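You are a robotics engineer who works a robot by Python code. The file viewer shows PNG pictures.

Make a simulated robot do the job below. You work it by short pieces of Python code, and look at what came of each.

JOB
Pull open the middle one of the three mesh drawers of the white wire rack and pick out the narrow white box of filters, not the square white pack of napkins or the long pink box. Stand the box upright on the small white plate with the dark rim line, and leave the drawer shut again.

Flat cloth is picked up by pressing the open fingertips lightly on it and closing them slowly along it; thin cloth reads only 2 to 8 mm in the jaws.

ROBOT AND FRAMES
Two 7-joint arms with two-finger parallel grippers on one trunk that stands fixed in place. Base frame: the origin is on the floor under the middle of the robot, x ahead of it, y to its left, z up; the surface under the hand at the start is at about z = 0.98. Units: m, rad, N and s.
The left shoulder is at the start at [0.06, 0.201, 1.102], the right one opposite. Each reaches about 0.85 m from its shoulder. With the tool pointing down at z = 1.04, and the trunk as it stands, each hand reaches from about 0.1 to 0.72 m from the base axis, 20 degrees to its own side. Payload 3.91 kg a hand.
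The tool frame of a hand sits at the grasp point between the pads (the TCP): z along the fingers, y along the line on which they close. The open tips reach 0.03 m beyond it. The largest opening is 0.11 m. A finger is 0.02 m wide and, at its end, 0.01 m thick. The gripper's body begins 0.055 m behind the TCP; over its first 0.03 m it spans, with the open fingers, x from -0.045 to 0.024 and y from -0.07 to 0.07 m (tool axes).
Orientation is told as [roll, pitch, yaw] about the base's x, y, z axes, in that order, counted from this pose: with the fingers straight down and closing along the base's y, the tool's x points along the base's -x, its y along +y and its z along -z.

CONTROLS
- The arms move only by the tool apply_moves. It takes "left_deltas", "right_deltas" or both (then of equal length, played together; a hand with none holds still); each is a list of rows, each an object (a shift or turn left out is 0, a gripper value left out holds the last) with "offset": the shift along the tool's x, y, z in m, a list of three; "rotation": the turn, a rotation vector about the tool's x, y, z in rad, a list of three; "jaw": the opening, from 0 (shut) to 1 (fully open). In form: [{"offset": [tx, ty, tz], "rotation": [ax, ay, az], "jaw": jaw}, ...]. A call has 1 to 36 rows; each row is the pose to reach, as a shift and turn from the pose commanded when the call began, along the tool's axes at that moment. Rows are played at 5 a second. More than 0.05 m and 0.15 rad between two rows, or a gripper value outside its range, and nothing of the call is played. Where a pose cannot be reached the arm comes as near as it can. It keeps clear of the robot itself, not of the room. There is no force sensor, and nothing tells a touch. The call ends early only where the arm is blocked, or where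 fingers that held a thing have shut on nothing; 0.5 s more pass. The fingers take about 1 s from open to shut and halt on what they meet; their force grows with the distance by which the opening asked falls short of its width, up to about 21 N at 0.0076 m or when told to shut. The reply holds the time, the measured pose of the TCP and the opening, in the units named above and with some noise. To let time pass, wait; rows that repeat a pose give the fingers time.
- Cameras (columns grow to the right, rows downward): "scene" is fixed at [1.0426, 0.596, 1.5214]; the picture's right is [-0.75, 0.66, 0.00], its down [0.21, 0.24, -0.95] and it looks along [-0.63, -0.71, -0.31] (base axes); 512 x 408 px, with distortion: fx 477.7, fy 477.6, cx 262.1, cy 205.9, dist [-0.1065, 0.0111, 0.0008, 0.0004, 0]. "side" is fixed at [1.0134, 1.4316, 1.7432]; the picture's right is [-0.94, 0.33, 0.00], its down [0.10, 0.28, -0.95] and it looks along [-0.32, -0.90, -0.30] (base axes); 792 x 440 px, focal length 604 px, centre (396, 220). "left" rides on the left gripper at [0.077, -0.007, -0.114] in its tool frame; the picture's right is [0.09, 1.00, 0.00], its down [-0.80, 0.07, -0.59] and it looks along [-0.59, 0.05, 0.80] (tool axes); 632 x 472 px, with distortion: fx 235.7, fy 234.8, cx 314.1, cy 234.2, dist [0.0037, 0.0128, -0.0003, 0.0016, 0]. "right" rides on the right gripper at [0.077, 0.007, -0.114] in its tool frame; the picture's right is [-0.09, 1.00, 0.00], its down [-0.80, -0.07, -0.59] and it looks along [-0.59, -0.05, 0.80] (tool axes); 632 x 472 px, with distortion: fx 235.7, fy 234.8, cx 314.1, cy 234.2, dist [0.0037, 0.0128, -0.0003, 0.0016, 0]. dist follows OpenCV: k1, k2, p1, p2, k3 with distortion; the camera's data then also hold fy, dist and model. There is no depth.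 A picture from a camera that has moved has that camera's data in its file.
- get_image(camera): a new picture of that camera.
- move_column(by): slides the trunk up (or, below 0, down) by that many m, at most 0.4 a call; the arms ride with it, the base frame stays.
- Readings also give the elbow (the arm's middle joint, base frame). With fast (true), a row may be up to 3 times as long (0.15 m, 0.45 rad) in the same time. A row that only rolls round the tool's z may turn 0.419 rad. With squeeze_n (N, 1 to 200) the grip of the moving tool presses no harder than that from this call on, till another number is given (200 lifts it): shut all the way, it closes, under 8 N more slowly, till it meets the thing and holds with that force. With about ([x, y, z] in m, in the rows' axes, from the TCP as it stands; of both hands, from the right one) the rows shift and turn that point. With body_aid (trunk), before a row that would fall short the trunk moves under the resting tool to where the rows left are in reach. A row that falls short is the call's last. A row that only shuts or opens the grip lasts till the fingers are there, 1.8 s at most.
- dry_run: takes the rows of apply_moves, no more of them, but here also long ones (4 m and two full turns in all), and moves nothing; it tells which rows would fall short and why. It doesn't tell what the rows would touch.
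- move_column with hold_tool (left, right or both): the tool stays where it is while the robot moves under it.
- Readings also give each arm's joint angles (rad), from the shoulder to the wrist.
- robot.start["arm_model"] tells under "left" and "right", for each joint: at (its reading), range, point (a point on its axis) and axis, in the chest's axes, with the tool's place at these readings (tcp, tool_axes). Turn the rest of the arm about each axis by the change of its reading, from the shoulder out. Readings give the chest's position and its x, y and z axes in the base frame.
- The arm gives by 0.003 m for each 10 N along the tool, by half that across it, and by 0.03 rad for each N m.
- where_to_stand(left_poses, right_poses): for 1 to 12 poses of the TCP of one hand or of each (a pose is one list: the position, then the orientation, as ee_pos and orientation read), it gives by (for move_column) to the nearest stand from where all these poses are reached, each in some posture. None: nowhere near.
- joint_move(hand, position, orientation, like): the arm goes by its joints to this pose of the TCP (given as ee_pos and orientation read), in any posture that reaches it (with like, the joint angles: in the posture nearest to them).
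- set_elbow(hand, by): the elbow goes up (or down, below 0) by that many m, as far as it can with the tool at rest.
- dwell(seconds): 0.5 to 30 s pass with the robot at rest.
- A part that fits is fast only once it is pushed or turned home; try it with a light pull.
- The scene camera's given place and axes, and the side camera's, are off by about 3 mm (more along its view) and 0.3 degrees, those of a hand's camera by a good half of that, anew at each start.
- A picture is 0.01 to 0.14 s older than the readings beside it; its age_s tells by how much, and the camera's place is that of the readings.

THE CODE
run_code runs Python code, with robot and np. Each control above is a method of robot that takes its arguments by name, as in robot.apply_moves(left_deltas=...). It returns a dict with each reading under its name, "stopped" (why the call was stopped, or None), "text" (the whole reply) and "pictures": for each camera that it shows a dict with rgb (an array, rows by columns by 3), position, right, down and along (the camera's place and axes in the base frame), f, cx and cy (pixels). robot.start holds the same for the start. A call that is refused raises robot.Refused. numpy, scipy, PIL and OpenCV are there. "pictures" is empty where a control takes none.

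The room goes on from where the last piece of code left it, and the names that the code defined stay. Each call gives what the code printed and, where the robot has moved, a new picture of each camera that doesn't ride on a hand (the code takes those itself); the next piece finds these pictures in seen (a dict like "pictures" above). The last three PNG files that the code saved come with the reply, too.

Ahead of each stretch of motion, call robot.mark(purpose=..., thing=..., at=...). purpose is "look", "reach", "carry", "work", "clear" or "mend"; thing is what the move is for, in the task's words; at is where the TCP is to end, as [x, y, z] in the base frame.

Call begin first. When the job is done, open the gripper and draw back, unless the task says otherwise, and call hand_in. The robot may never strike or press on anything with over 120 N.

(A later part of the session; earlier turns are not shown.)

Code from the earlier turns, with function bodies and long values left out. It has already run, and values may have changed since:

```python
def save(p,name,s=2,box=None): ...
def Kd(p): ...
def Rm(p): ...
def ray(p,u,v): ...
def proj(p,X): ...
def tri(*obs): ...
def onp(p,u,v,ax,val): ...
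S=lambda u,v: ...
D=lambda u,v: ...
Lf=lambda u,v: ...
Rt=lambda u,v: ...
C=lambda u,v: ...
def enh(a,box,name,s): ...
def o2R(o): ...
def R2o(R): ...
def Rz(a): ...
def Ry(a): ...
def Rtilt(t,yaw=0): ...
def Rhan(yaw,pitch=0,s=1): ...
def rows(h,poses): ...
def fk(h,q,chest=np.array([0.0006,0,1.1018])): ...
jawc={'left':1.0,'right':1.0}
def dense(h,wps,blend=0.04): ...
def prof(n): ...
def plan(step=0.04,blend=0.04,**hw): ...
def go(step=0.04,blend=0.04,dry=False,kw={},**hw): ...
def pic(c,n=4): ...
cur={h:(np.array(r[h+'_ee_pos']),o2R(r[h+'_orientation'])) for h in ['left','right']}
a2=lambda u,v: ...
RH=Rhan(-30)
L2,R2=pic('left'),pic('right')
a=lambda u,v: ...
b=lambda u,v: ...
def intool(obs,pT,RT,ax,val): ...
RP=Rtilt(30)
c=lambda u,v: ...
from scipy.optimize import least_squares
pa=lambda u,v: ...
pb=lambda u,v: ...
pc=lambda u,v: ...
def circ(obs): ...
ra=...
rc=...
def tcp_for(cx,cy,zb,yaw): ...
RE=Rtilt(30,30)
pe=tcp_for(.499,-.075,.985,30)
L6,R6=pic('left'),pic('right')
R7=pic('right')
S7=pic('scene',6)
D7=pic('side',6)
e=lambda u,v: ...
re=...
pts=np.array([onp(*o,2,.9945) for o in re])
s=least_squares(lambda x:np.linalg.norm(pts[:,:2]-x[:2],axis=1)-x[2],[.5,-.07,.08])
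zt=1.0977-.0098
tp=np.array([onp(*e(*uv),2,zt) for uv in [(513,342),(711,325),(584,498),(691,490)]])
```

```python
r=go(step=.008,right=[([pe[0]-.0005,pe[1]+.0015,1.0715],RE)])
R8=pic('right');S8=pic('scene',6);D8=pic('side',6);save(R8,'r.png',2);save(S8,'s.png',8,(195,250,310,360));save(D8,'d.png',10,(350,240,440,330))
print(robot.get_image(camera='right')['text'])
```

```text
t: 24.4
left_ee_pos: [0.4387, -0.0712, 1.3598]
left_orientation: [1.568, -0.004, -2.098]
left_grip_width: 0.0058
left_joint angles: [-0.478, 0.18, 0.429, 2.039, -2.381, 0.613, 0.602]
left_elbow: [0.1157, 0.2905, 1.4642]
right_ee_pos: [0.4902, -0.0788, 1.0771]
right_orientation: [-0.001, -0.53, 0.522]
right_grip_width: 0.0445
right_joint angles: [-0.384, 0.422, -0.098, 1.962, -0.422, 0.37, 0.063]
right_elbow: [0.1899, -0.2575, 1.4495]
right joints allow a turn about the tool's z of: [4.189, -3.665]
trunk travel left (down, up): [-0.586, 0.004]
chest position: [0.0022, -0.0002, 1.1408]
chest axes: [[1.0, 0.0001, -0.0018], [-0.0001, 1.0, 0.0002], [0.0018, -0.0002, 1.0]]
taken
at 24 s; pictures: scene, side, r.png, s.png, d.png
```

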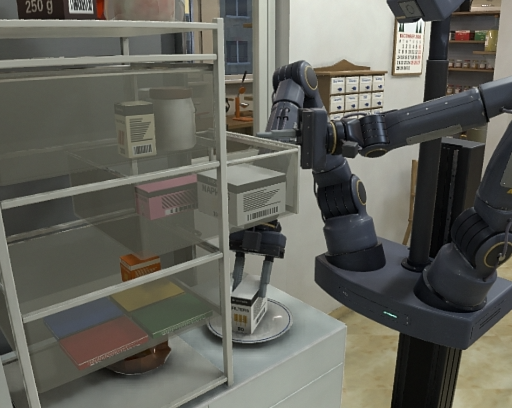

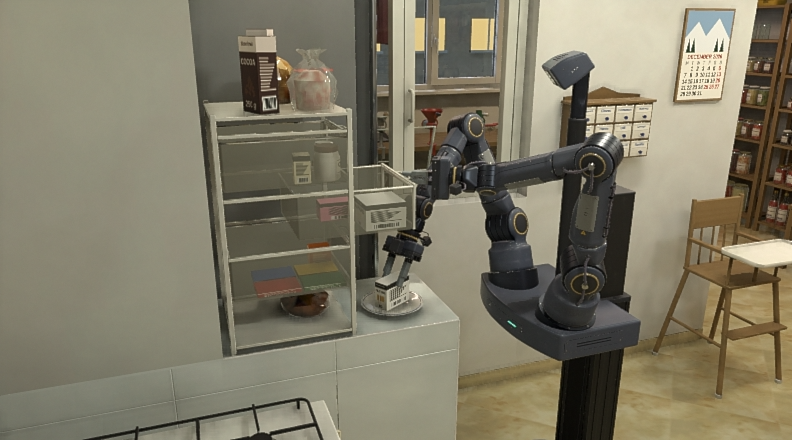

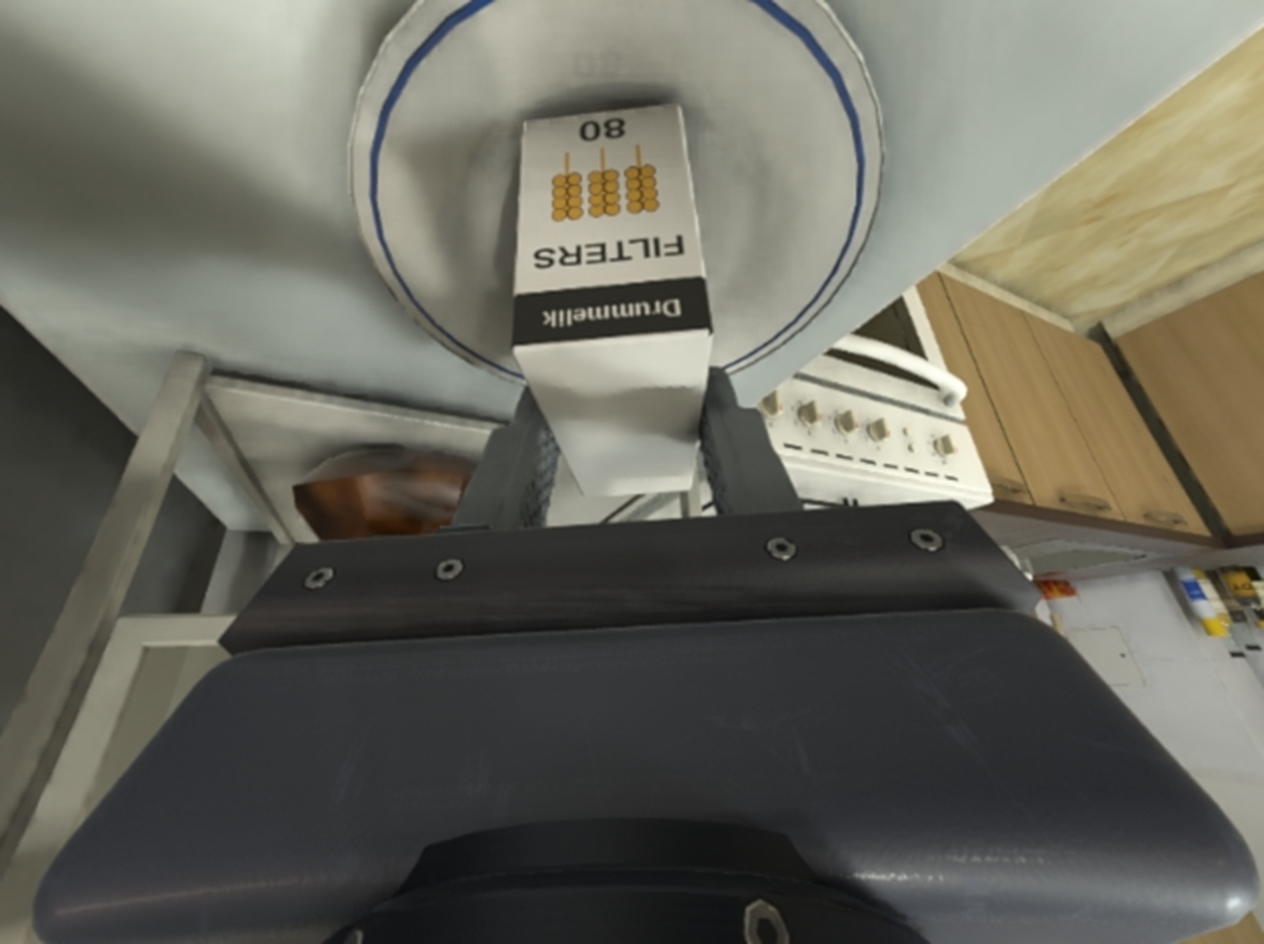

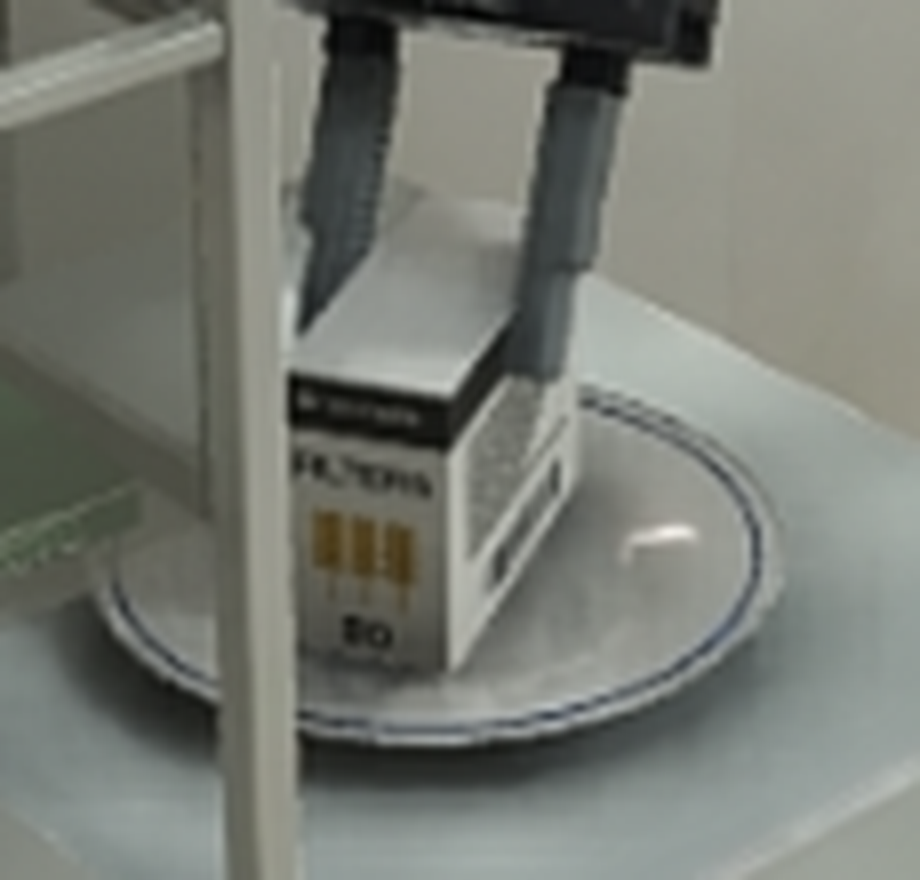

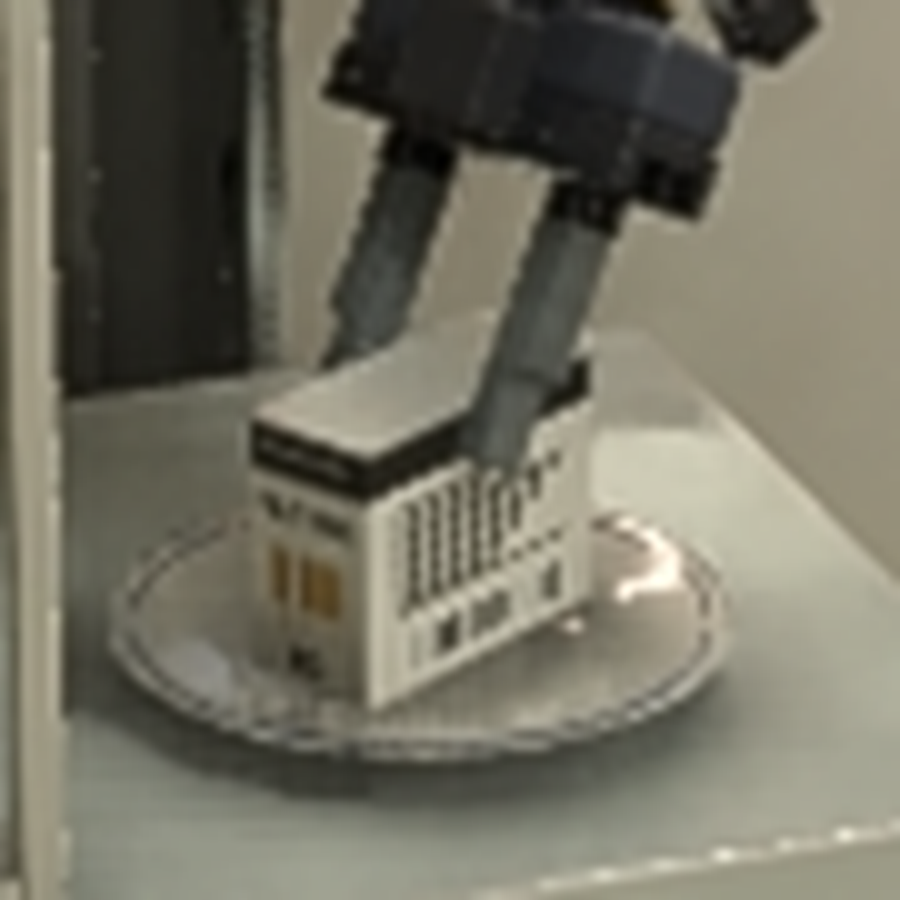

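```python
robot.mark(purpose='clear',thing='narrow white box of filters',at=[.38,-.17,1.16])
p=cur['right'][0]+[0,0,.003]
r=robot.apply_moves(right_deltas=rows('right',[(p,RE,.75)]));cur['right']=(p,RE);jawc['right']=.75;print(r['right_grip_width'],r['right_ee_pos'])
if r['right_grip_width']>.06:
    r=go(step=.035,right=[(p+[-.026,-.015,.04],RE,.9),([.38,-.17,1.16],RE,1)])
R9=pic('right');save(R9,'r.png',2);L9=pic('left');save(L9,'l.png',2)
```

```text
0.0823 [0.4878, -0.0799, 1.0764]
t: 27.5
left_ee_pos: [0.4389, -0.0712, 1.3598]
left_orientation: [1.567, -0.002, -2.103]
left_grip_width: 0.0058
left_joint angles: [-0.476, 0.178, 0.428, 2.039, -2.386, 0.609, 0.606]
left_elbow: [0.1161, 0.2892, 1.4648]
right_ee_pos: [0.3788, -0.1704, 1.1606]
right_orientation: [0.001, -0.522, 0.523]
right_grip_width: 0.1097
right_joint angles: [-0.304, -0.131, -0.082, 2.173, -0.265, 0.689, -0.213]
right_elbow: [0.0185, -0.3315, 1.4523]
right joints allow a turn about the tool's z of: [3.316, -2.967]
trunk travel left (down, up): [-0.586, 0.004]
chest position: [0.002, -0.0005, 1.1407]
chest axes: [[1.0, 0.0, -0.0015], [0.0, 1.0, 0.0004], [0.0015, -0.0004, 1.0]]
at 27 s; pictures: scene, side, r.png, l.png
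```

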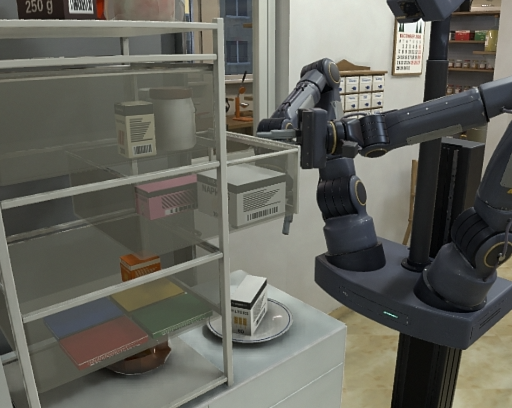

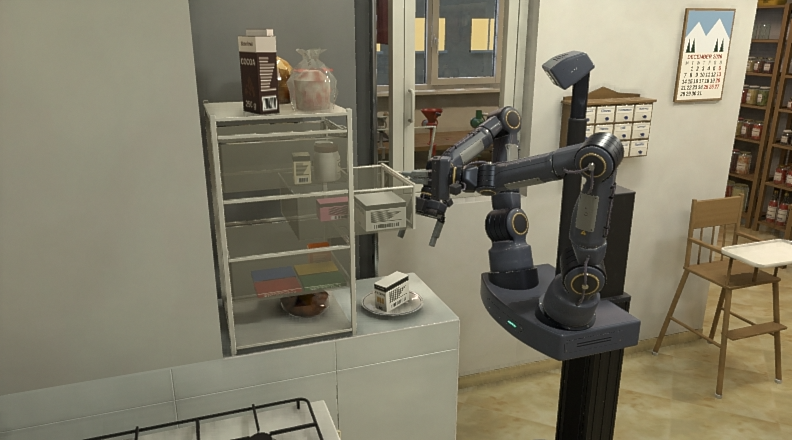

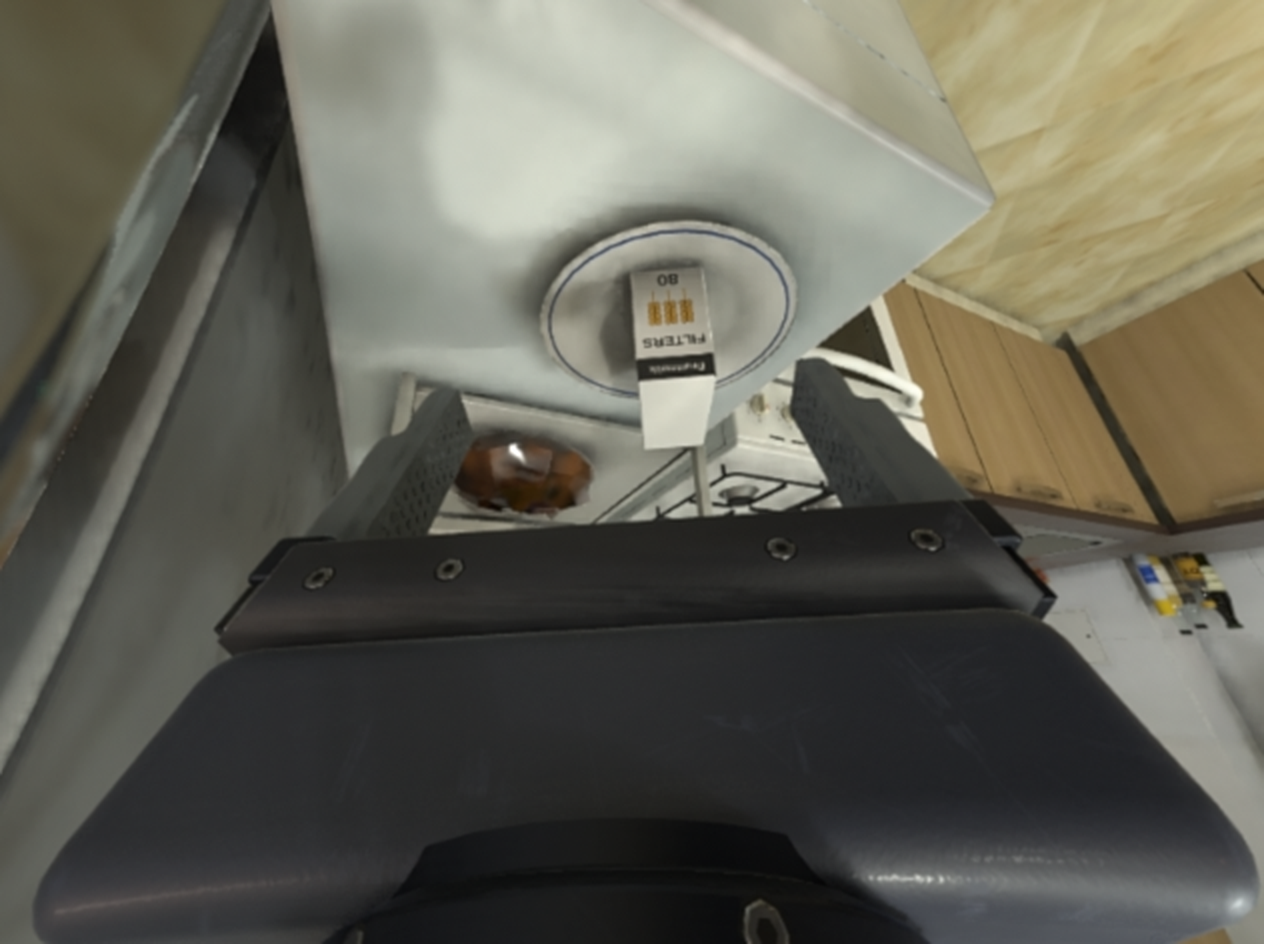

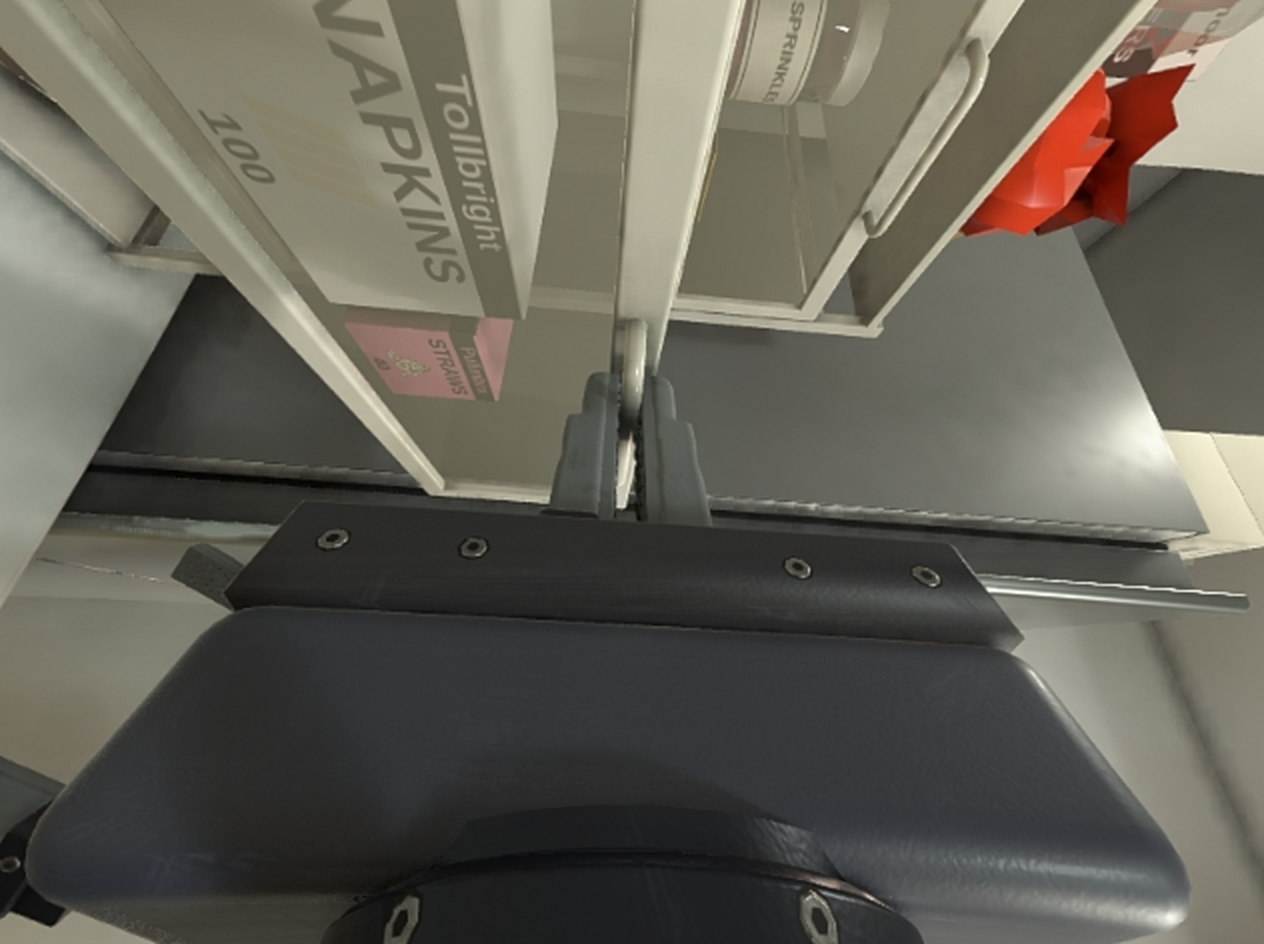

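```python
robot.mark(purpose='work',thing='middle mesh drawer',at=[.605,-.071,1.36])
r=go(step=.018,left=[([.605,-.071,1.360],RH,0)])
L10=pic('left');save(L10,'l.png',2);save(L2,'l2.png',2)
```

```text
t: 30.2
left_ee_pos: [0.603, -0.0709, 1.3613]
left_orientation: [1.568, -0.004, -2.105]
left_grip_width: 0.0058
left_joint angles: [-0.276, 0.517, 0.408, 1.581, -2.69, 0.374, 0.672]
left_elbow: [0.2214, 0.2595, 1.4325]
right_ee_pos: [0.378, -0.1726, 1.162]
right_orientation: [0.001, -0.522, 0.523]
right_grip_width: 0.1097
right_joint angles: [-0.304, -0.134, -0.08, 2.175, -0.265, 0.691, -0.213]
right_elbow: [0.0146, -0.3295, 1.4518]
left joints allow a turn about the tool's z of: [4.014, -4.189]
trunk travel left (down, up): [-0.586, 0.004]
chest position: [0.0017, -0.0003, 1.1413]
chest axes: [[1.0, -0.0001, -0.0018], [0.0001, 1.0, 0.0007], [0.0018, -0.0007, 1.0]]
at 30 s; pictures: scene, side, l.png, l2.png
```

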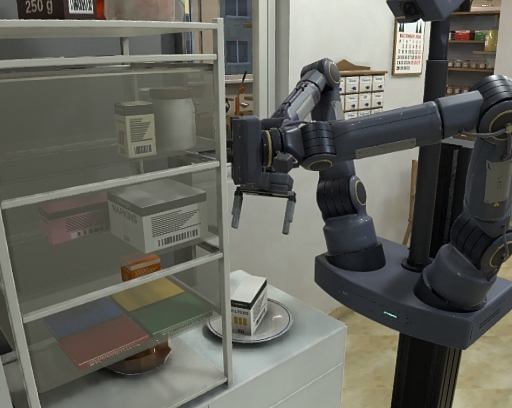

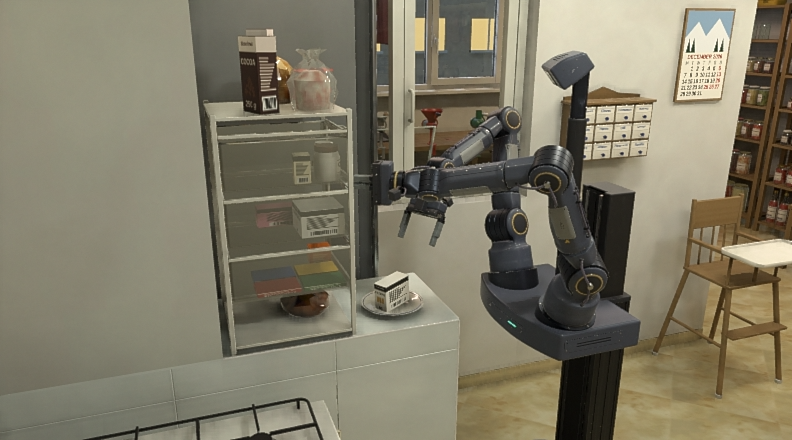

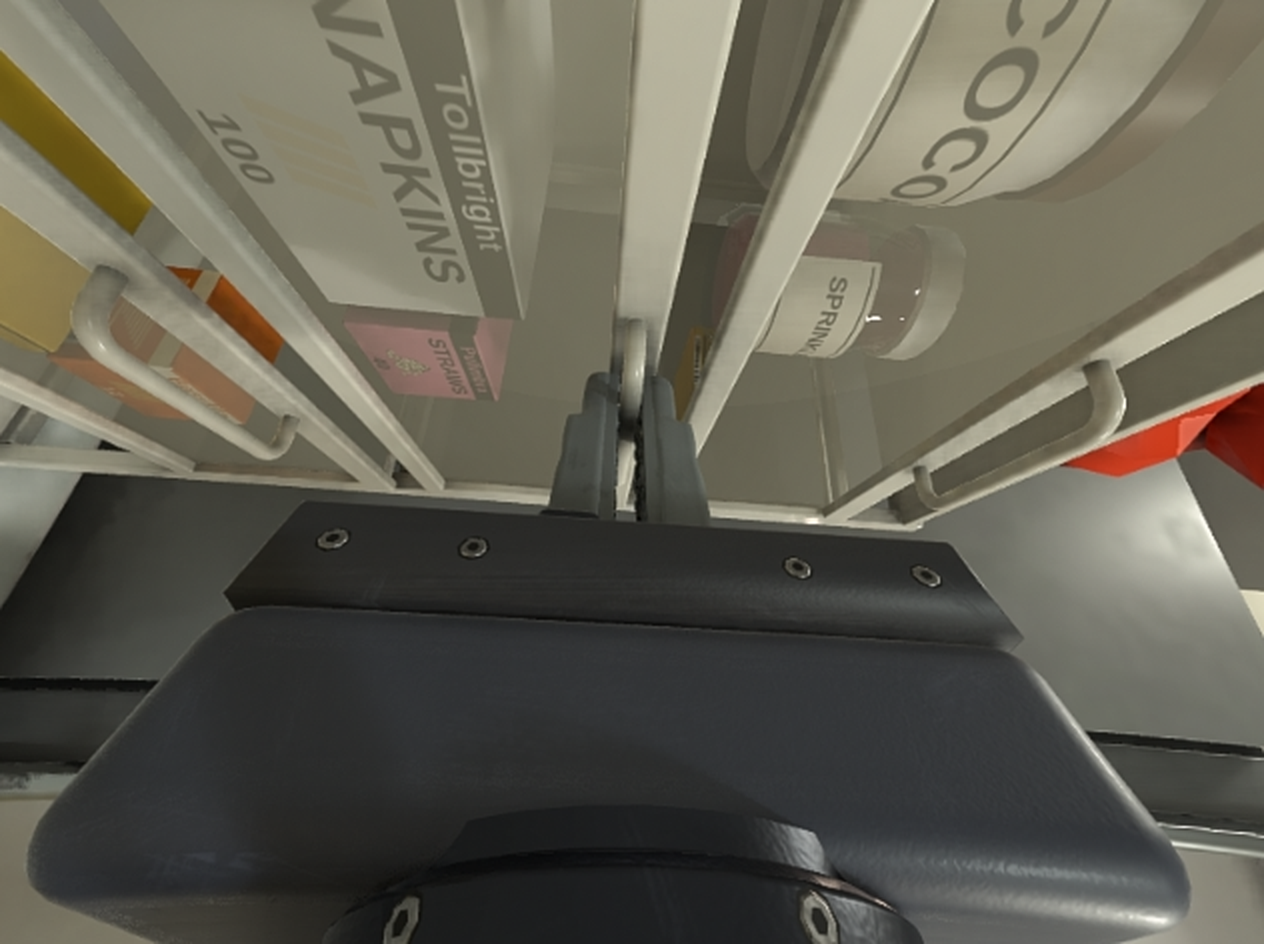

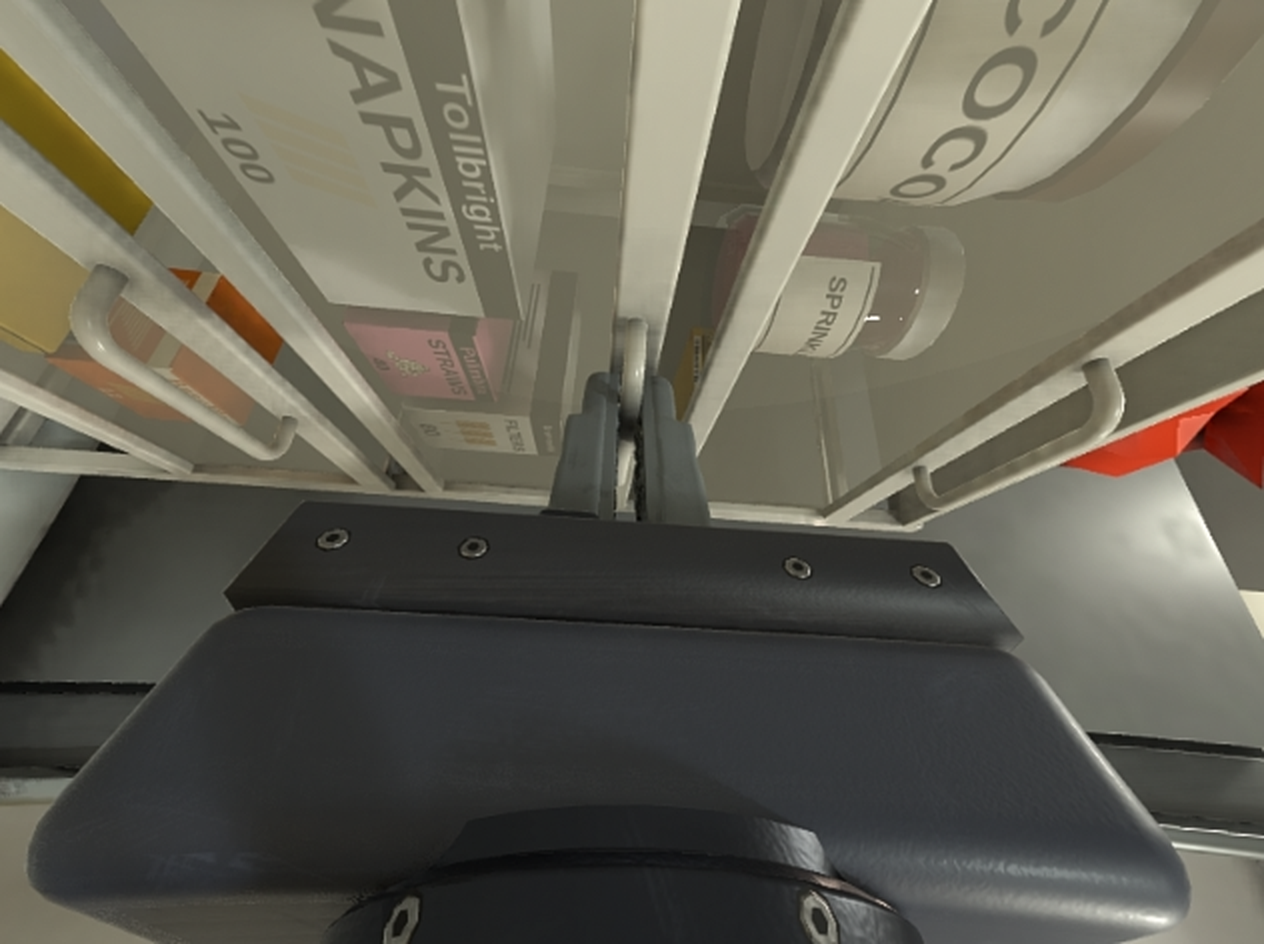

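```python
robot.mark(purpose='clear',thing='middle mesh drawer',at=[.47,.02,1.36])
r=robot.apply_moves(left_deltas=[{'jaw':.35}]);jawc['left']=.35;print(r['left_grip_width'])
if r['left_grip_width']>.025:
    r=go(step=.04,left=[([.47,.02,1.36],RH,1)])
L11=pic('left');save(L11,'l.png',2);R11=pic('right');save(R11,'r.png',2);S11=pic('scene',8);save(S11,'s.png',3)
```

```text
0.0387
t: 33.3
left_ee_pos: [0.47, 0.02, 1.3626]
left_orientation: [1.569, -0.004, -2.095]
left_grip_width: 0.1096
left_joint angles: [0.469, 0.031, 1.063, 2.084, -2.862, 0.37, 0.995]
left_elbow: [0.0725, 0.3226, 1.4591]
right_ee_pos: [0.3783, -0.1691, 1.1622]
right_orientation: [0.001, -0.521, 0.523]
right_grip_width: 0.1097
right_joint angles: [-0.304, -0.131, -0.08, 2.175, -0.267, 0.688, -0.211]
right_elbow: [0.017, -0.3281, 1.4541]
left joints allow a turn about the tool's z of: [3.84, -4.189]
trunk travel left (down, up): [-0.586, 0.004]
chest position: [0.001, -0.0011, 1.1414]
chest axes: [[1.0, 0.0, -0.0009], [0.0, 1.0, 0.0002], [0.0009, -0.0002, 1.0]]
at 33 s; pictures: scene, side, l.png, r.png, s.png
```

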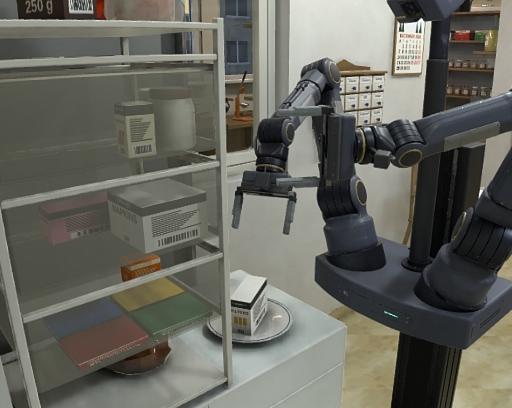

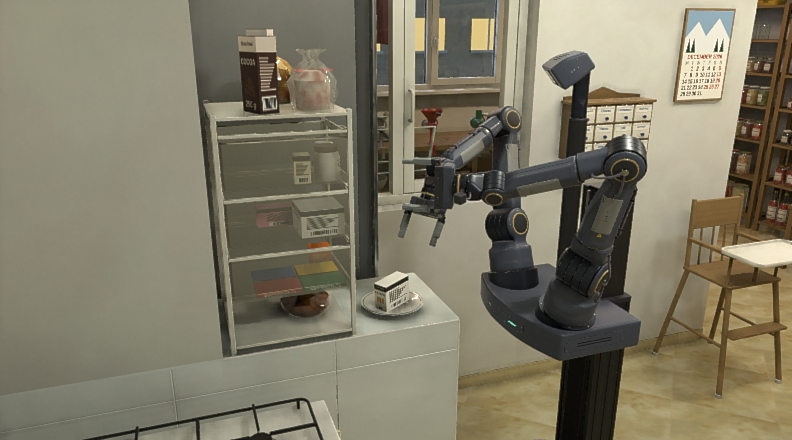

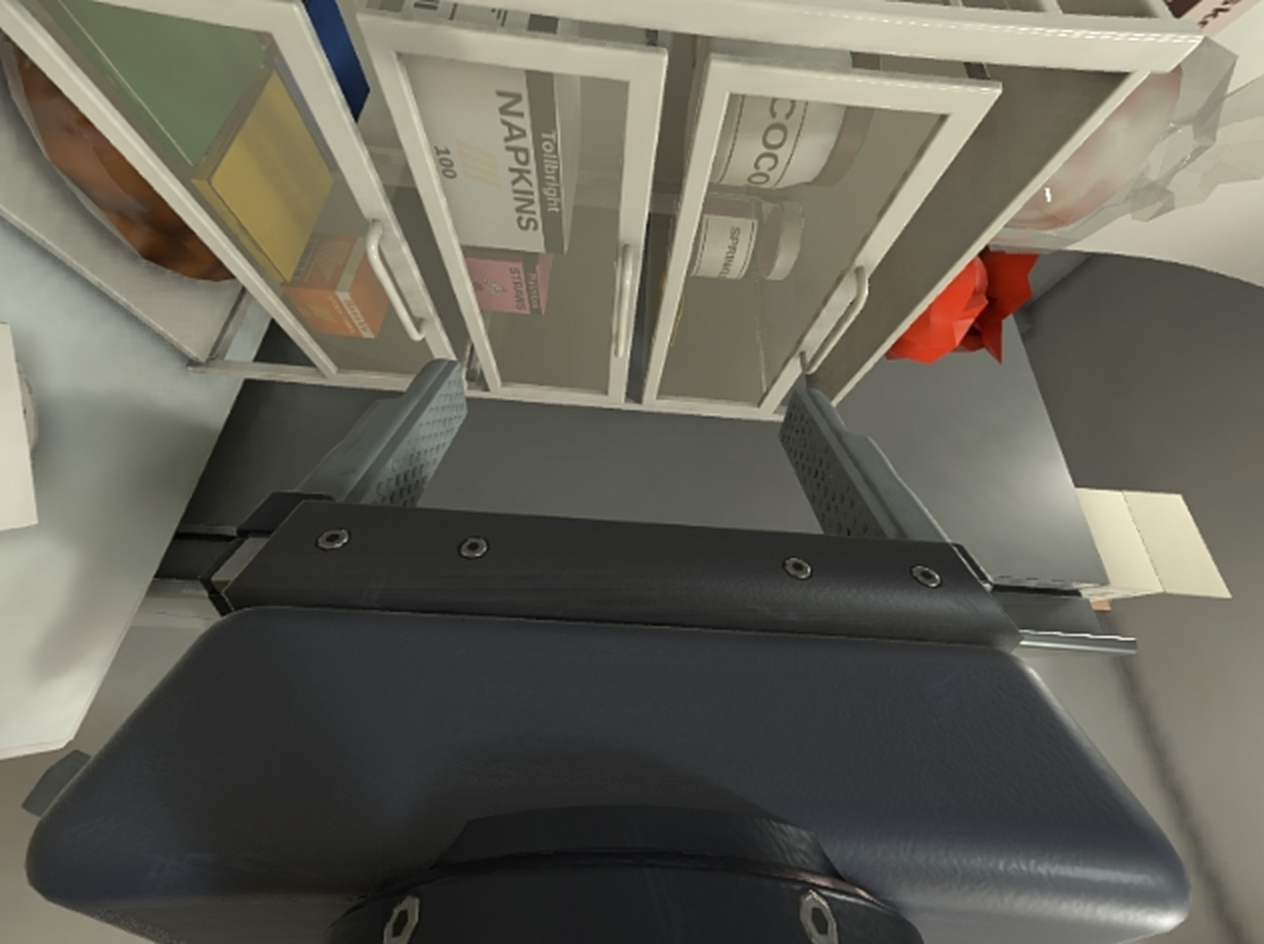

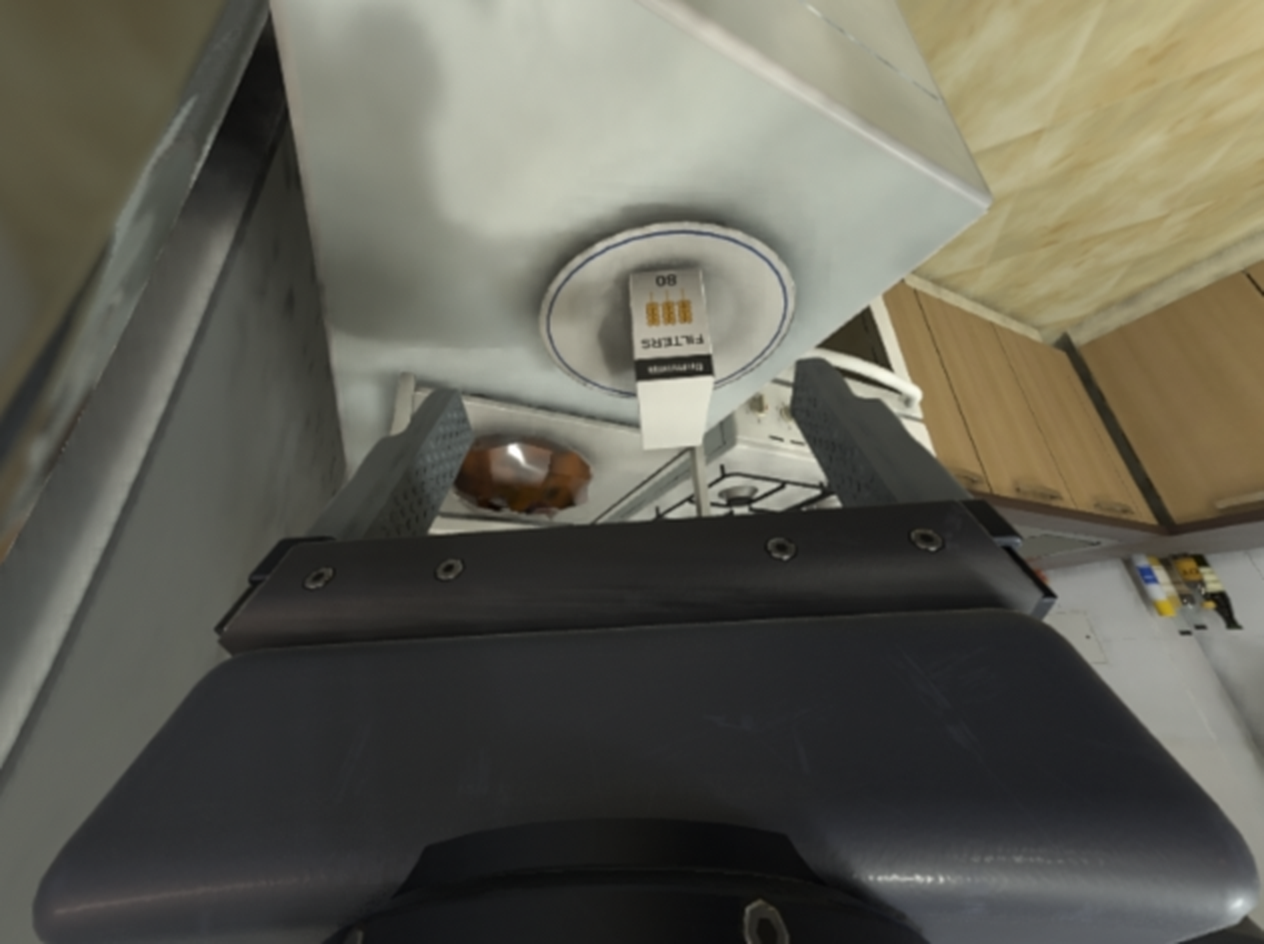

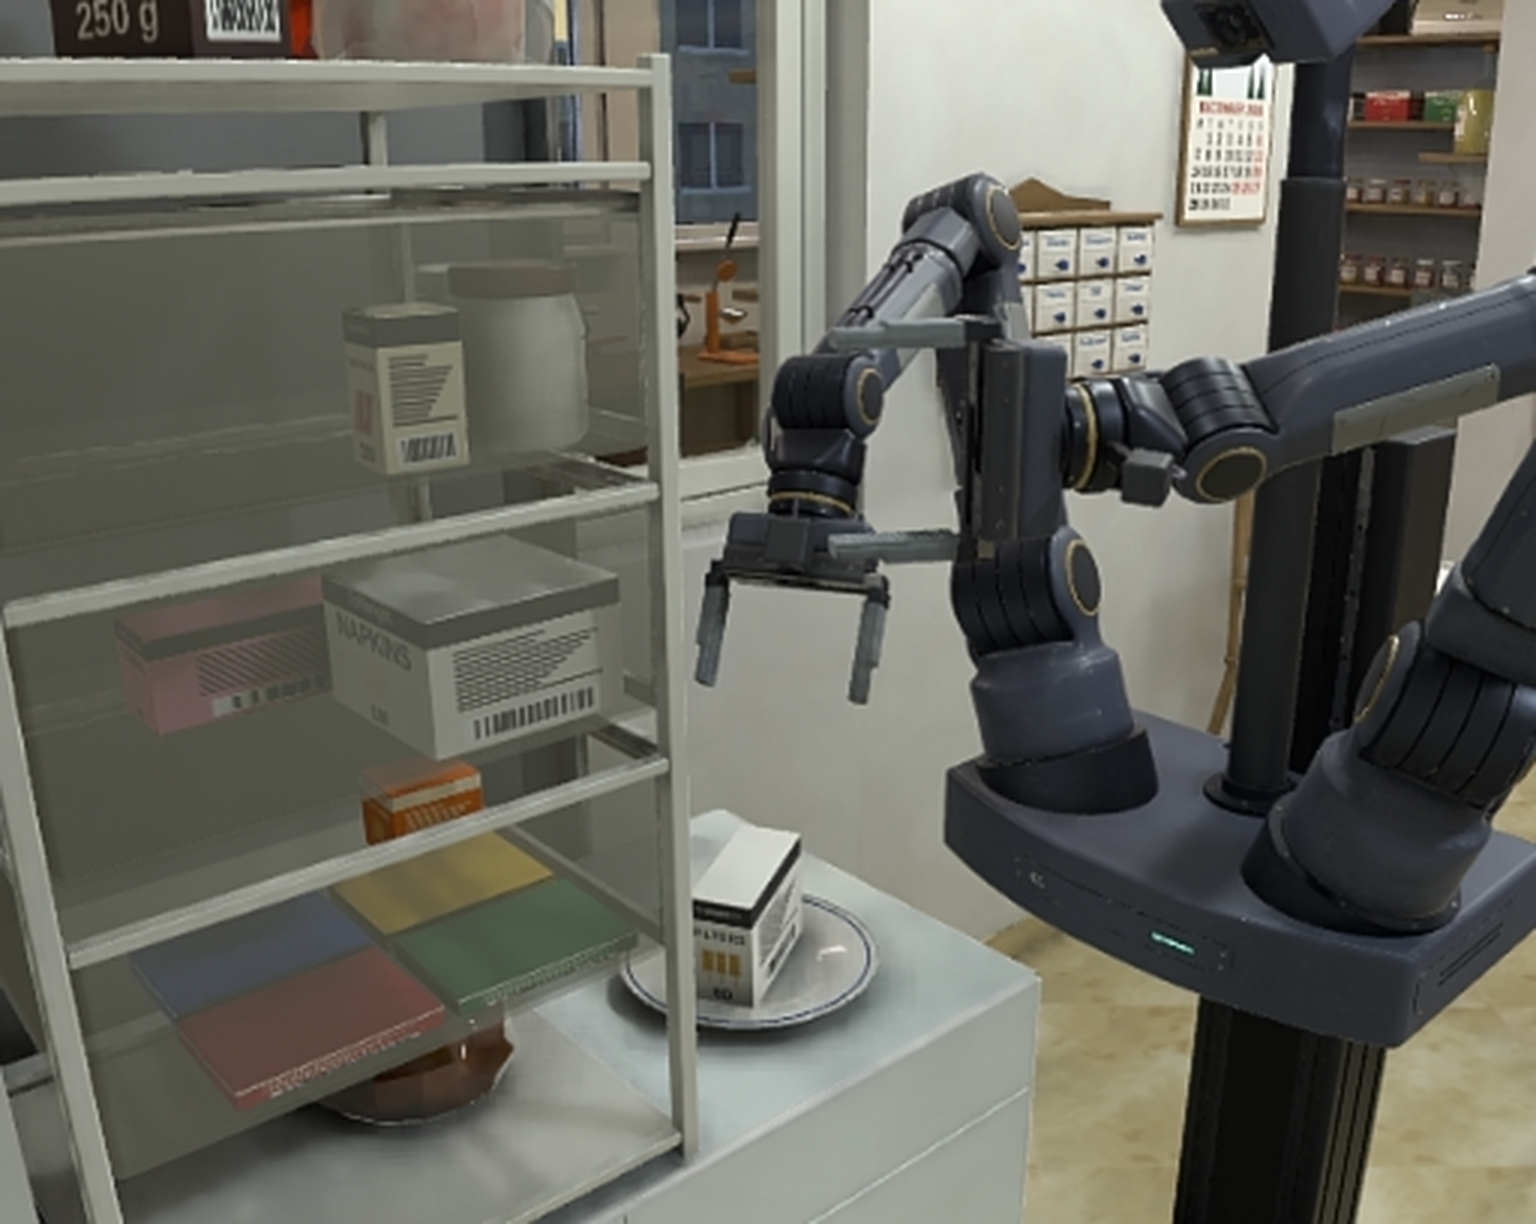

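Request:
hand_in()

```text
Handed in.
```

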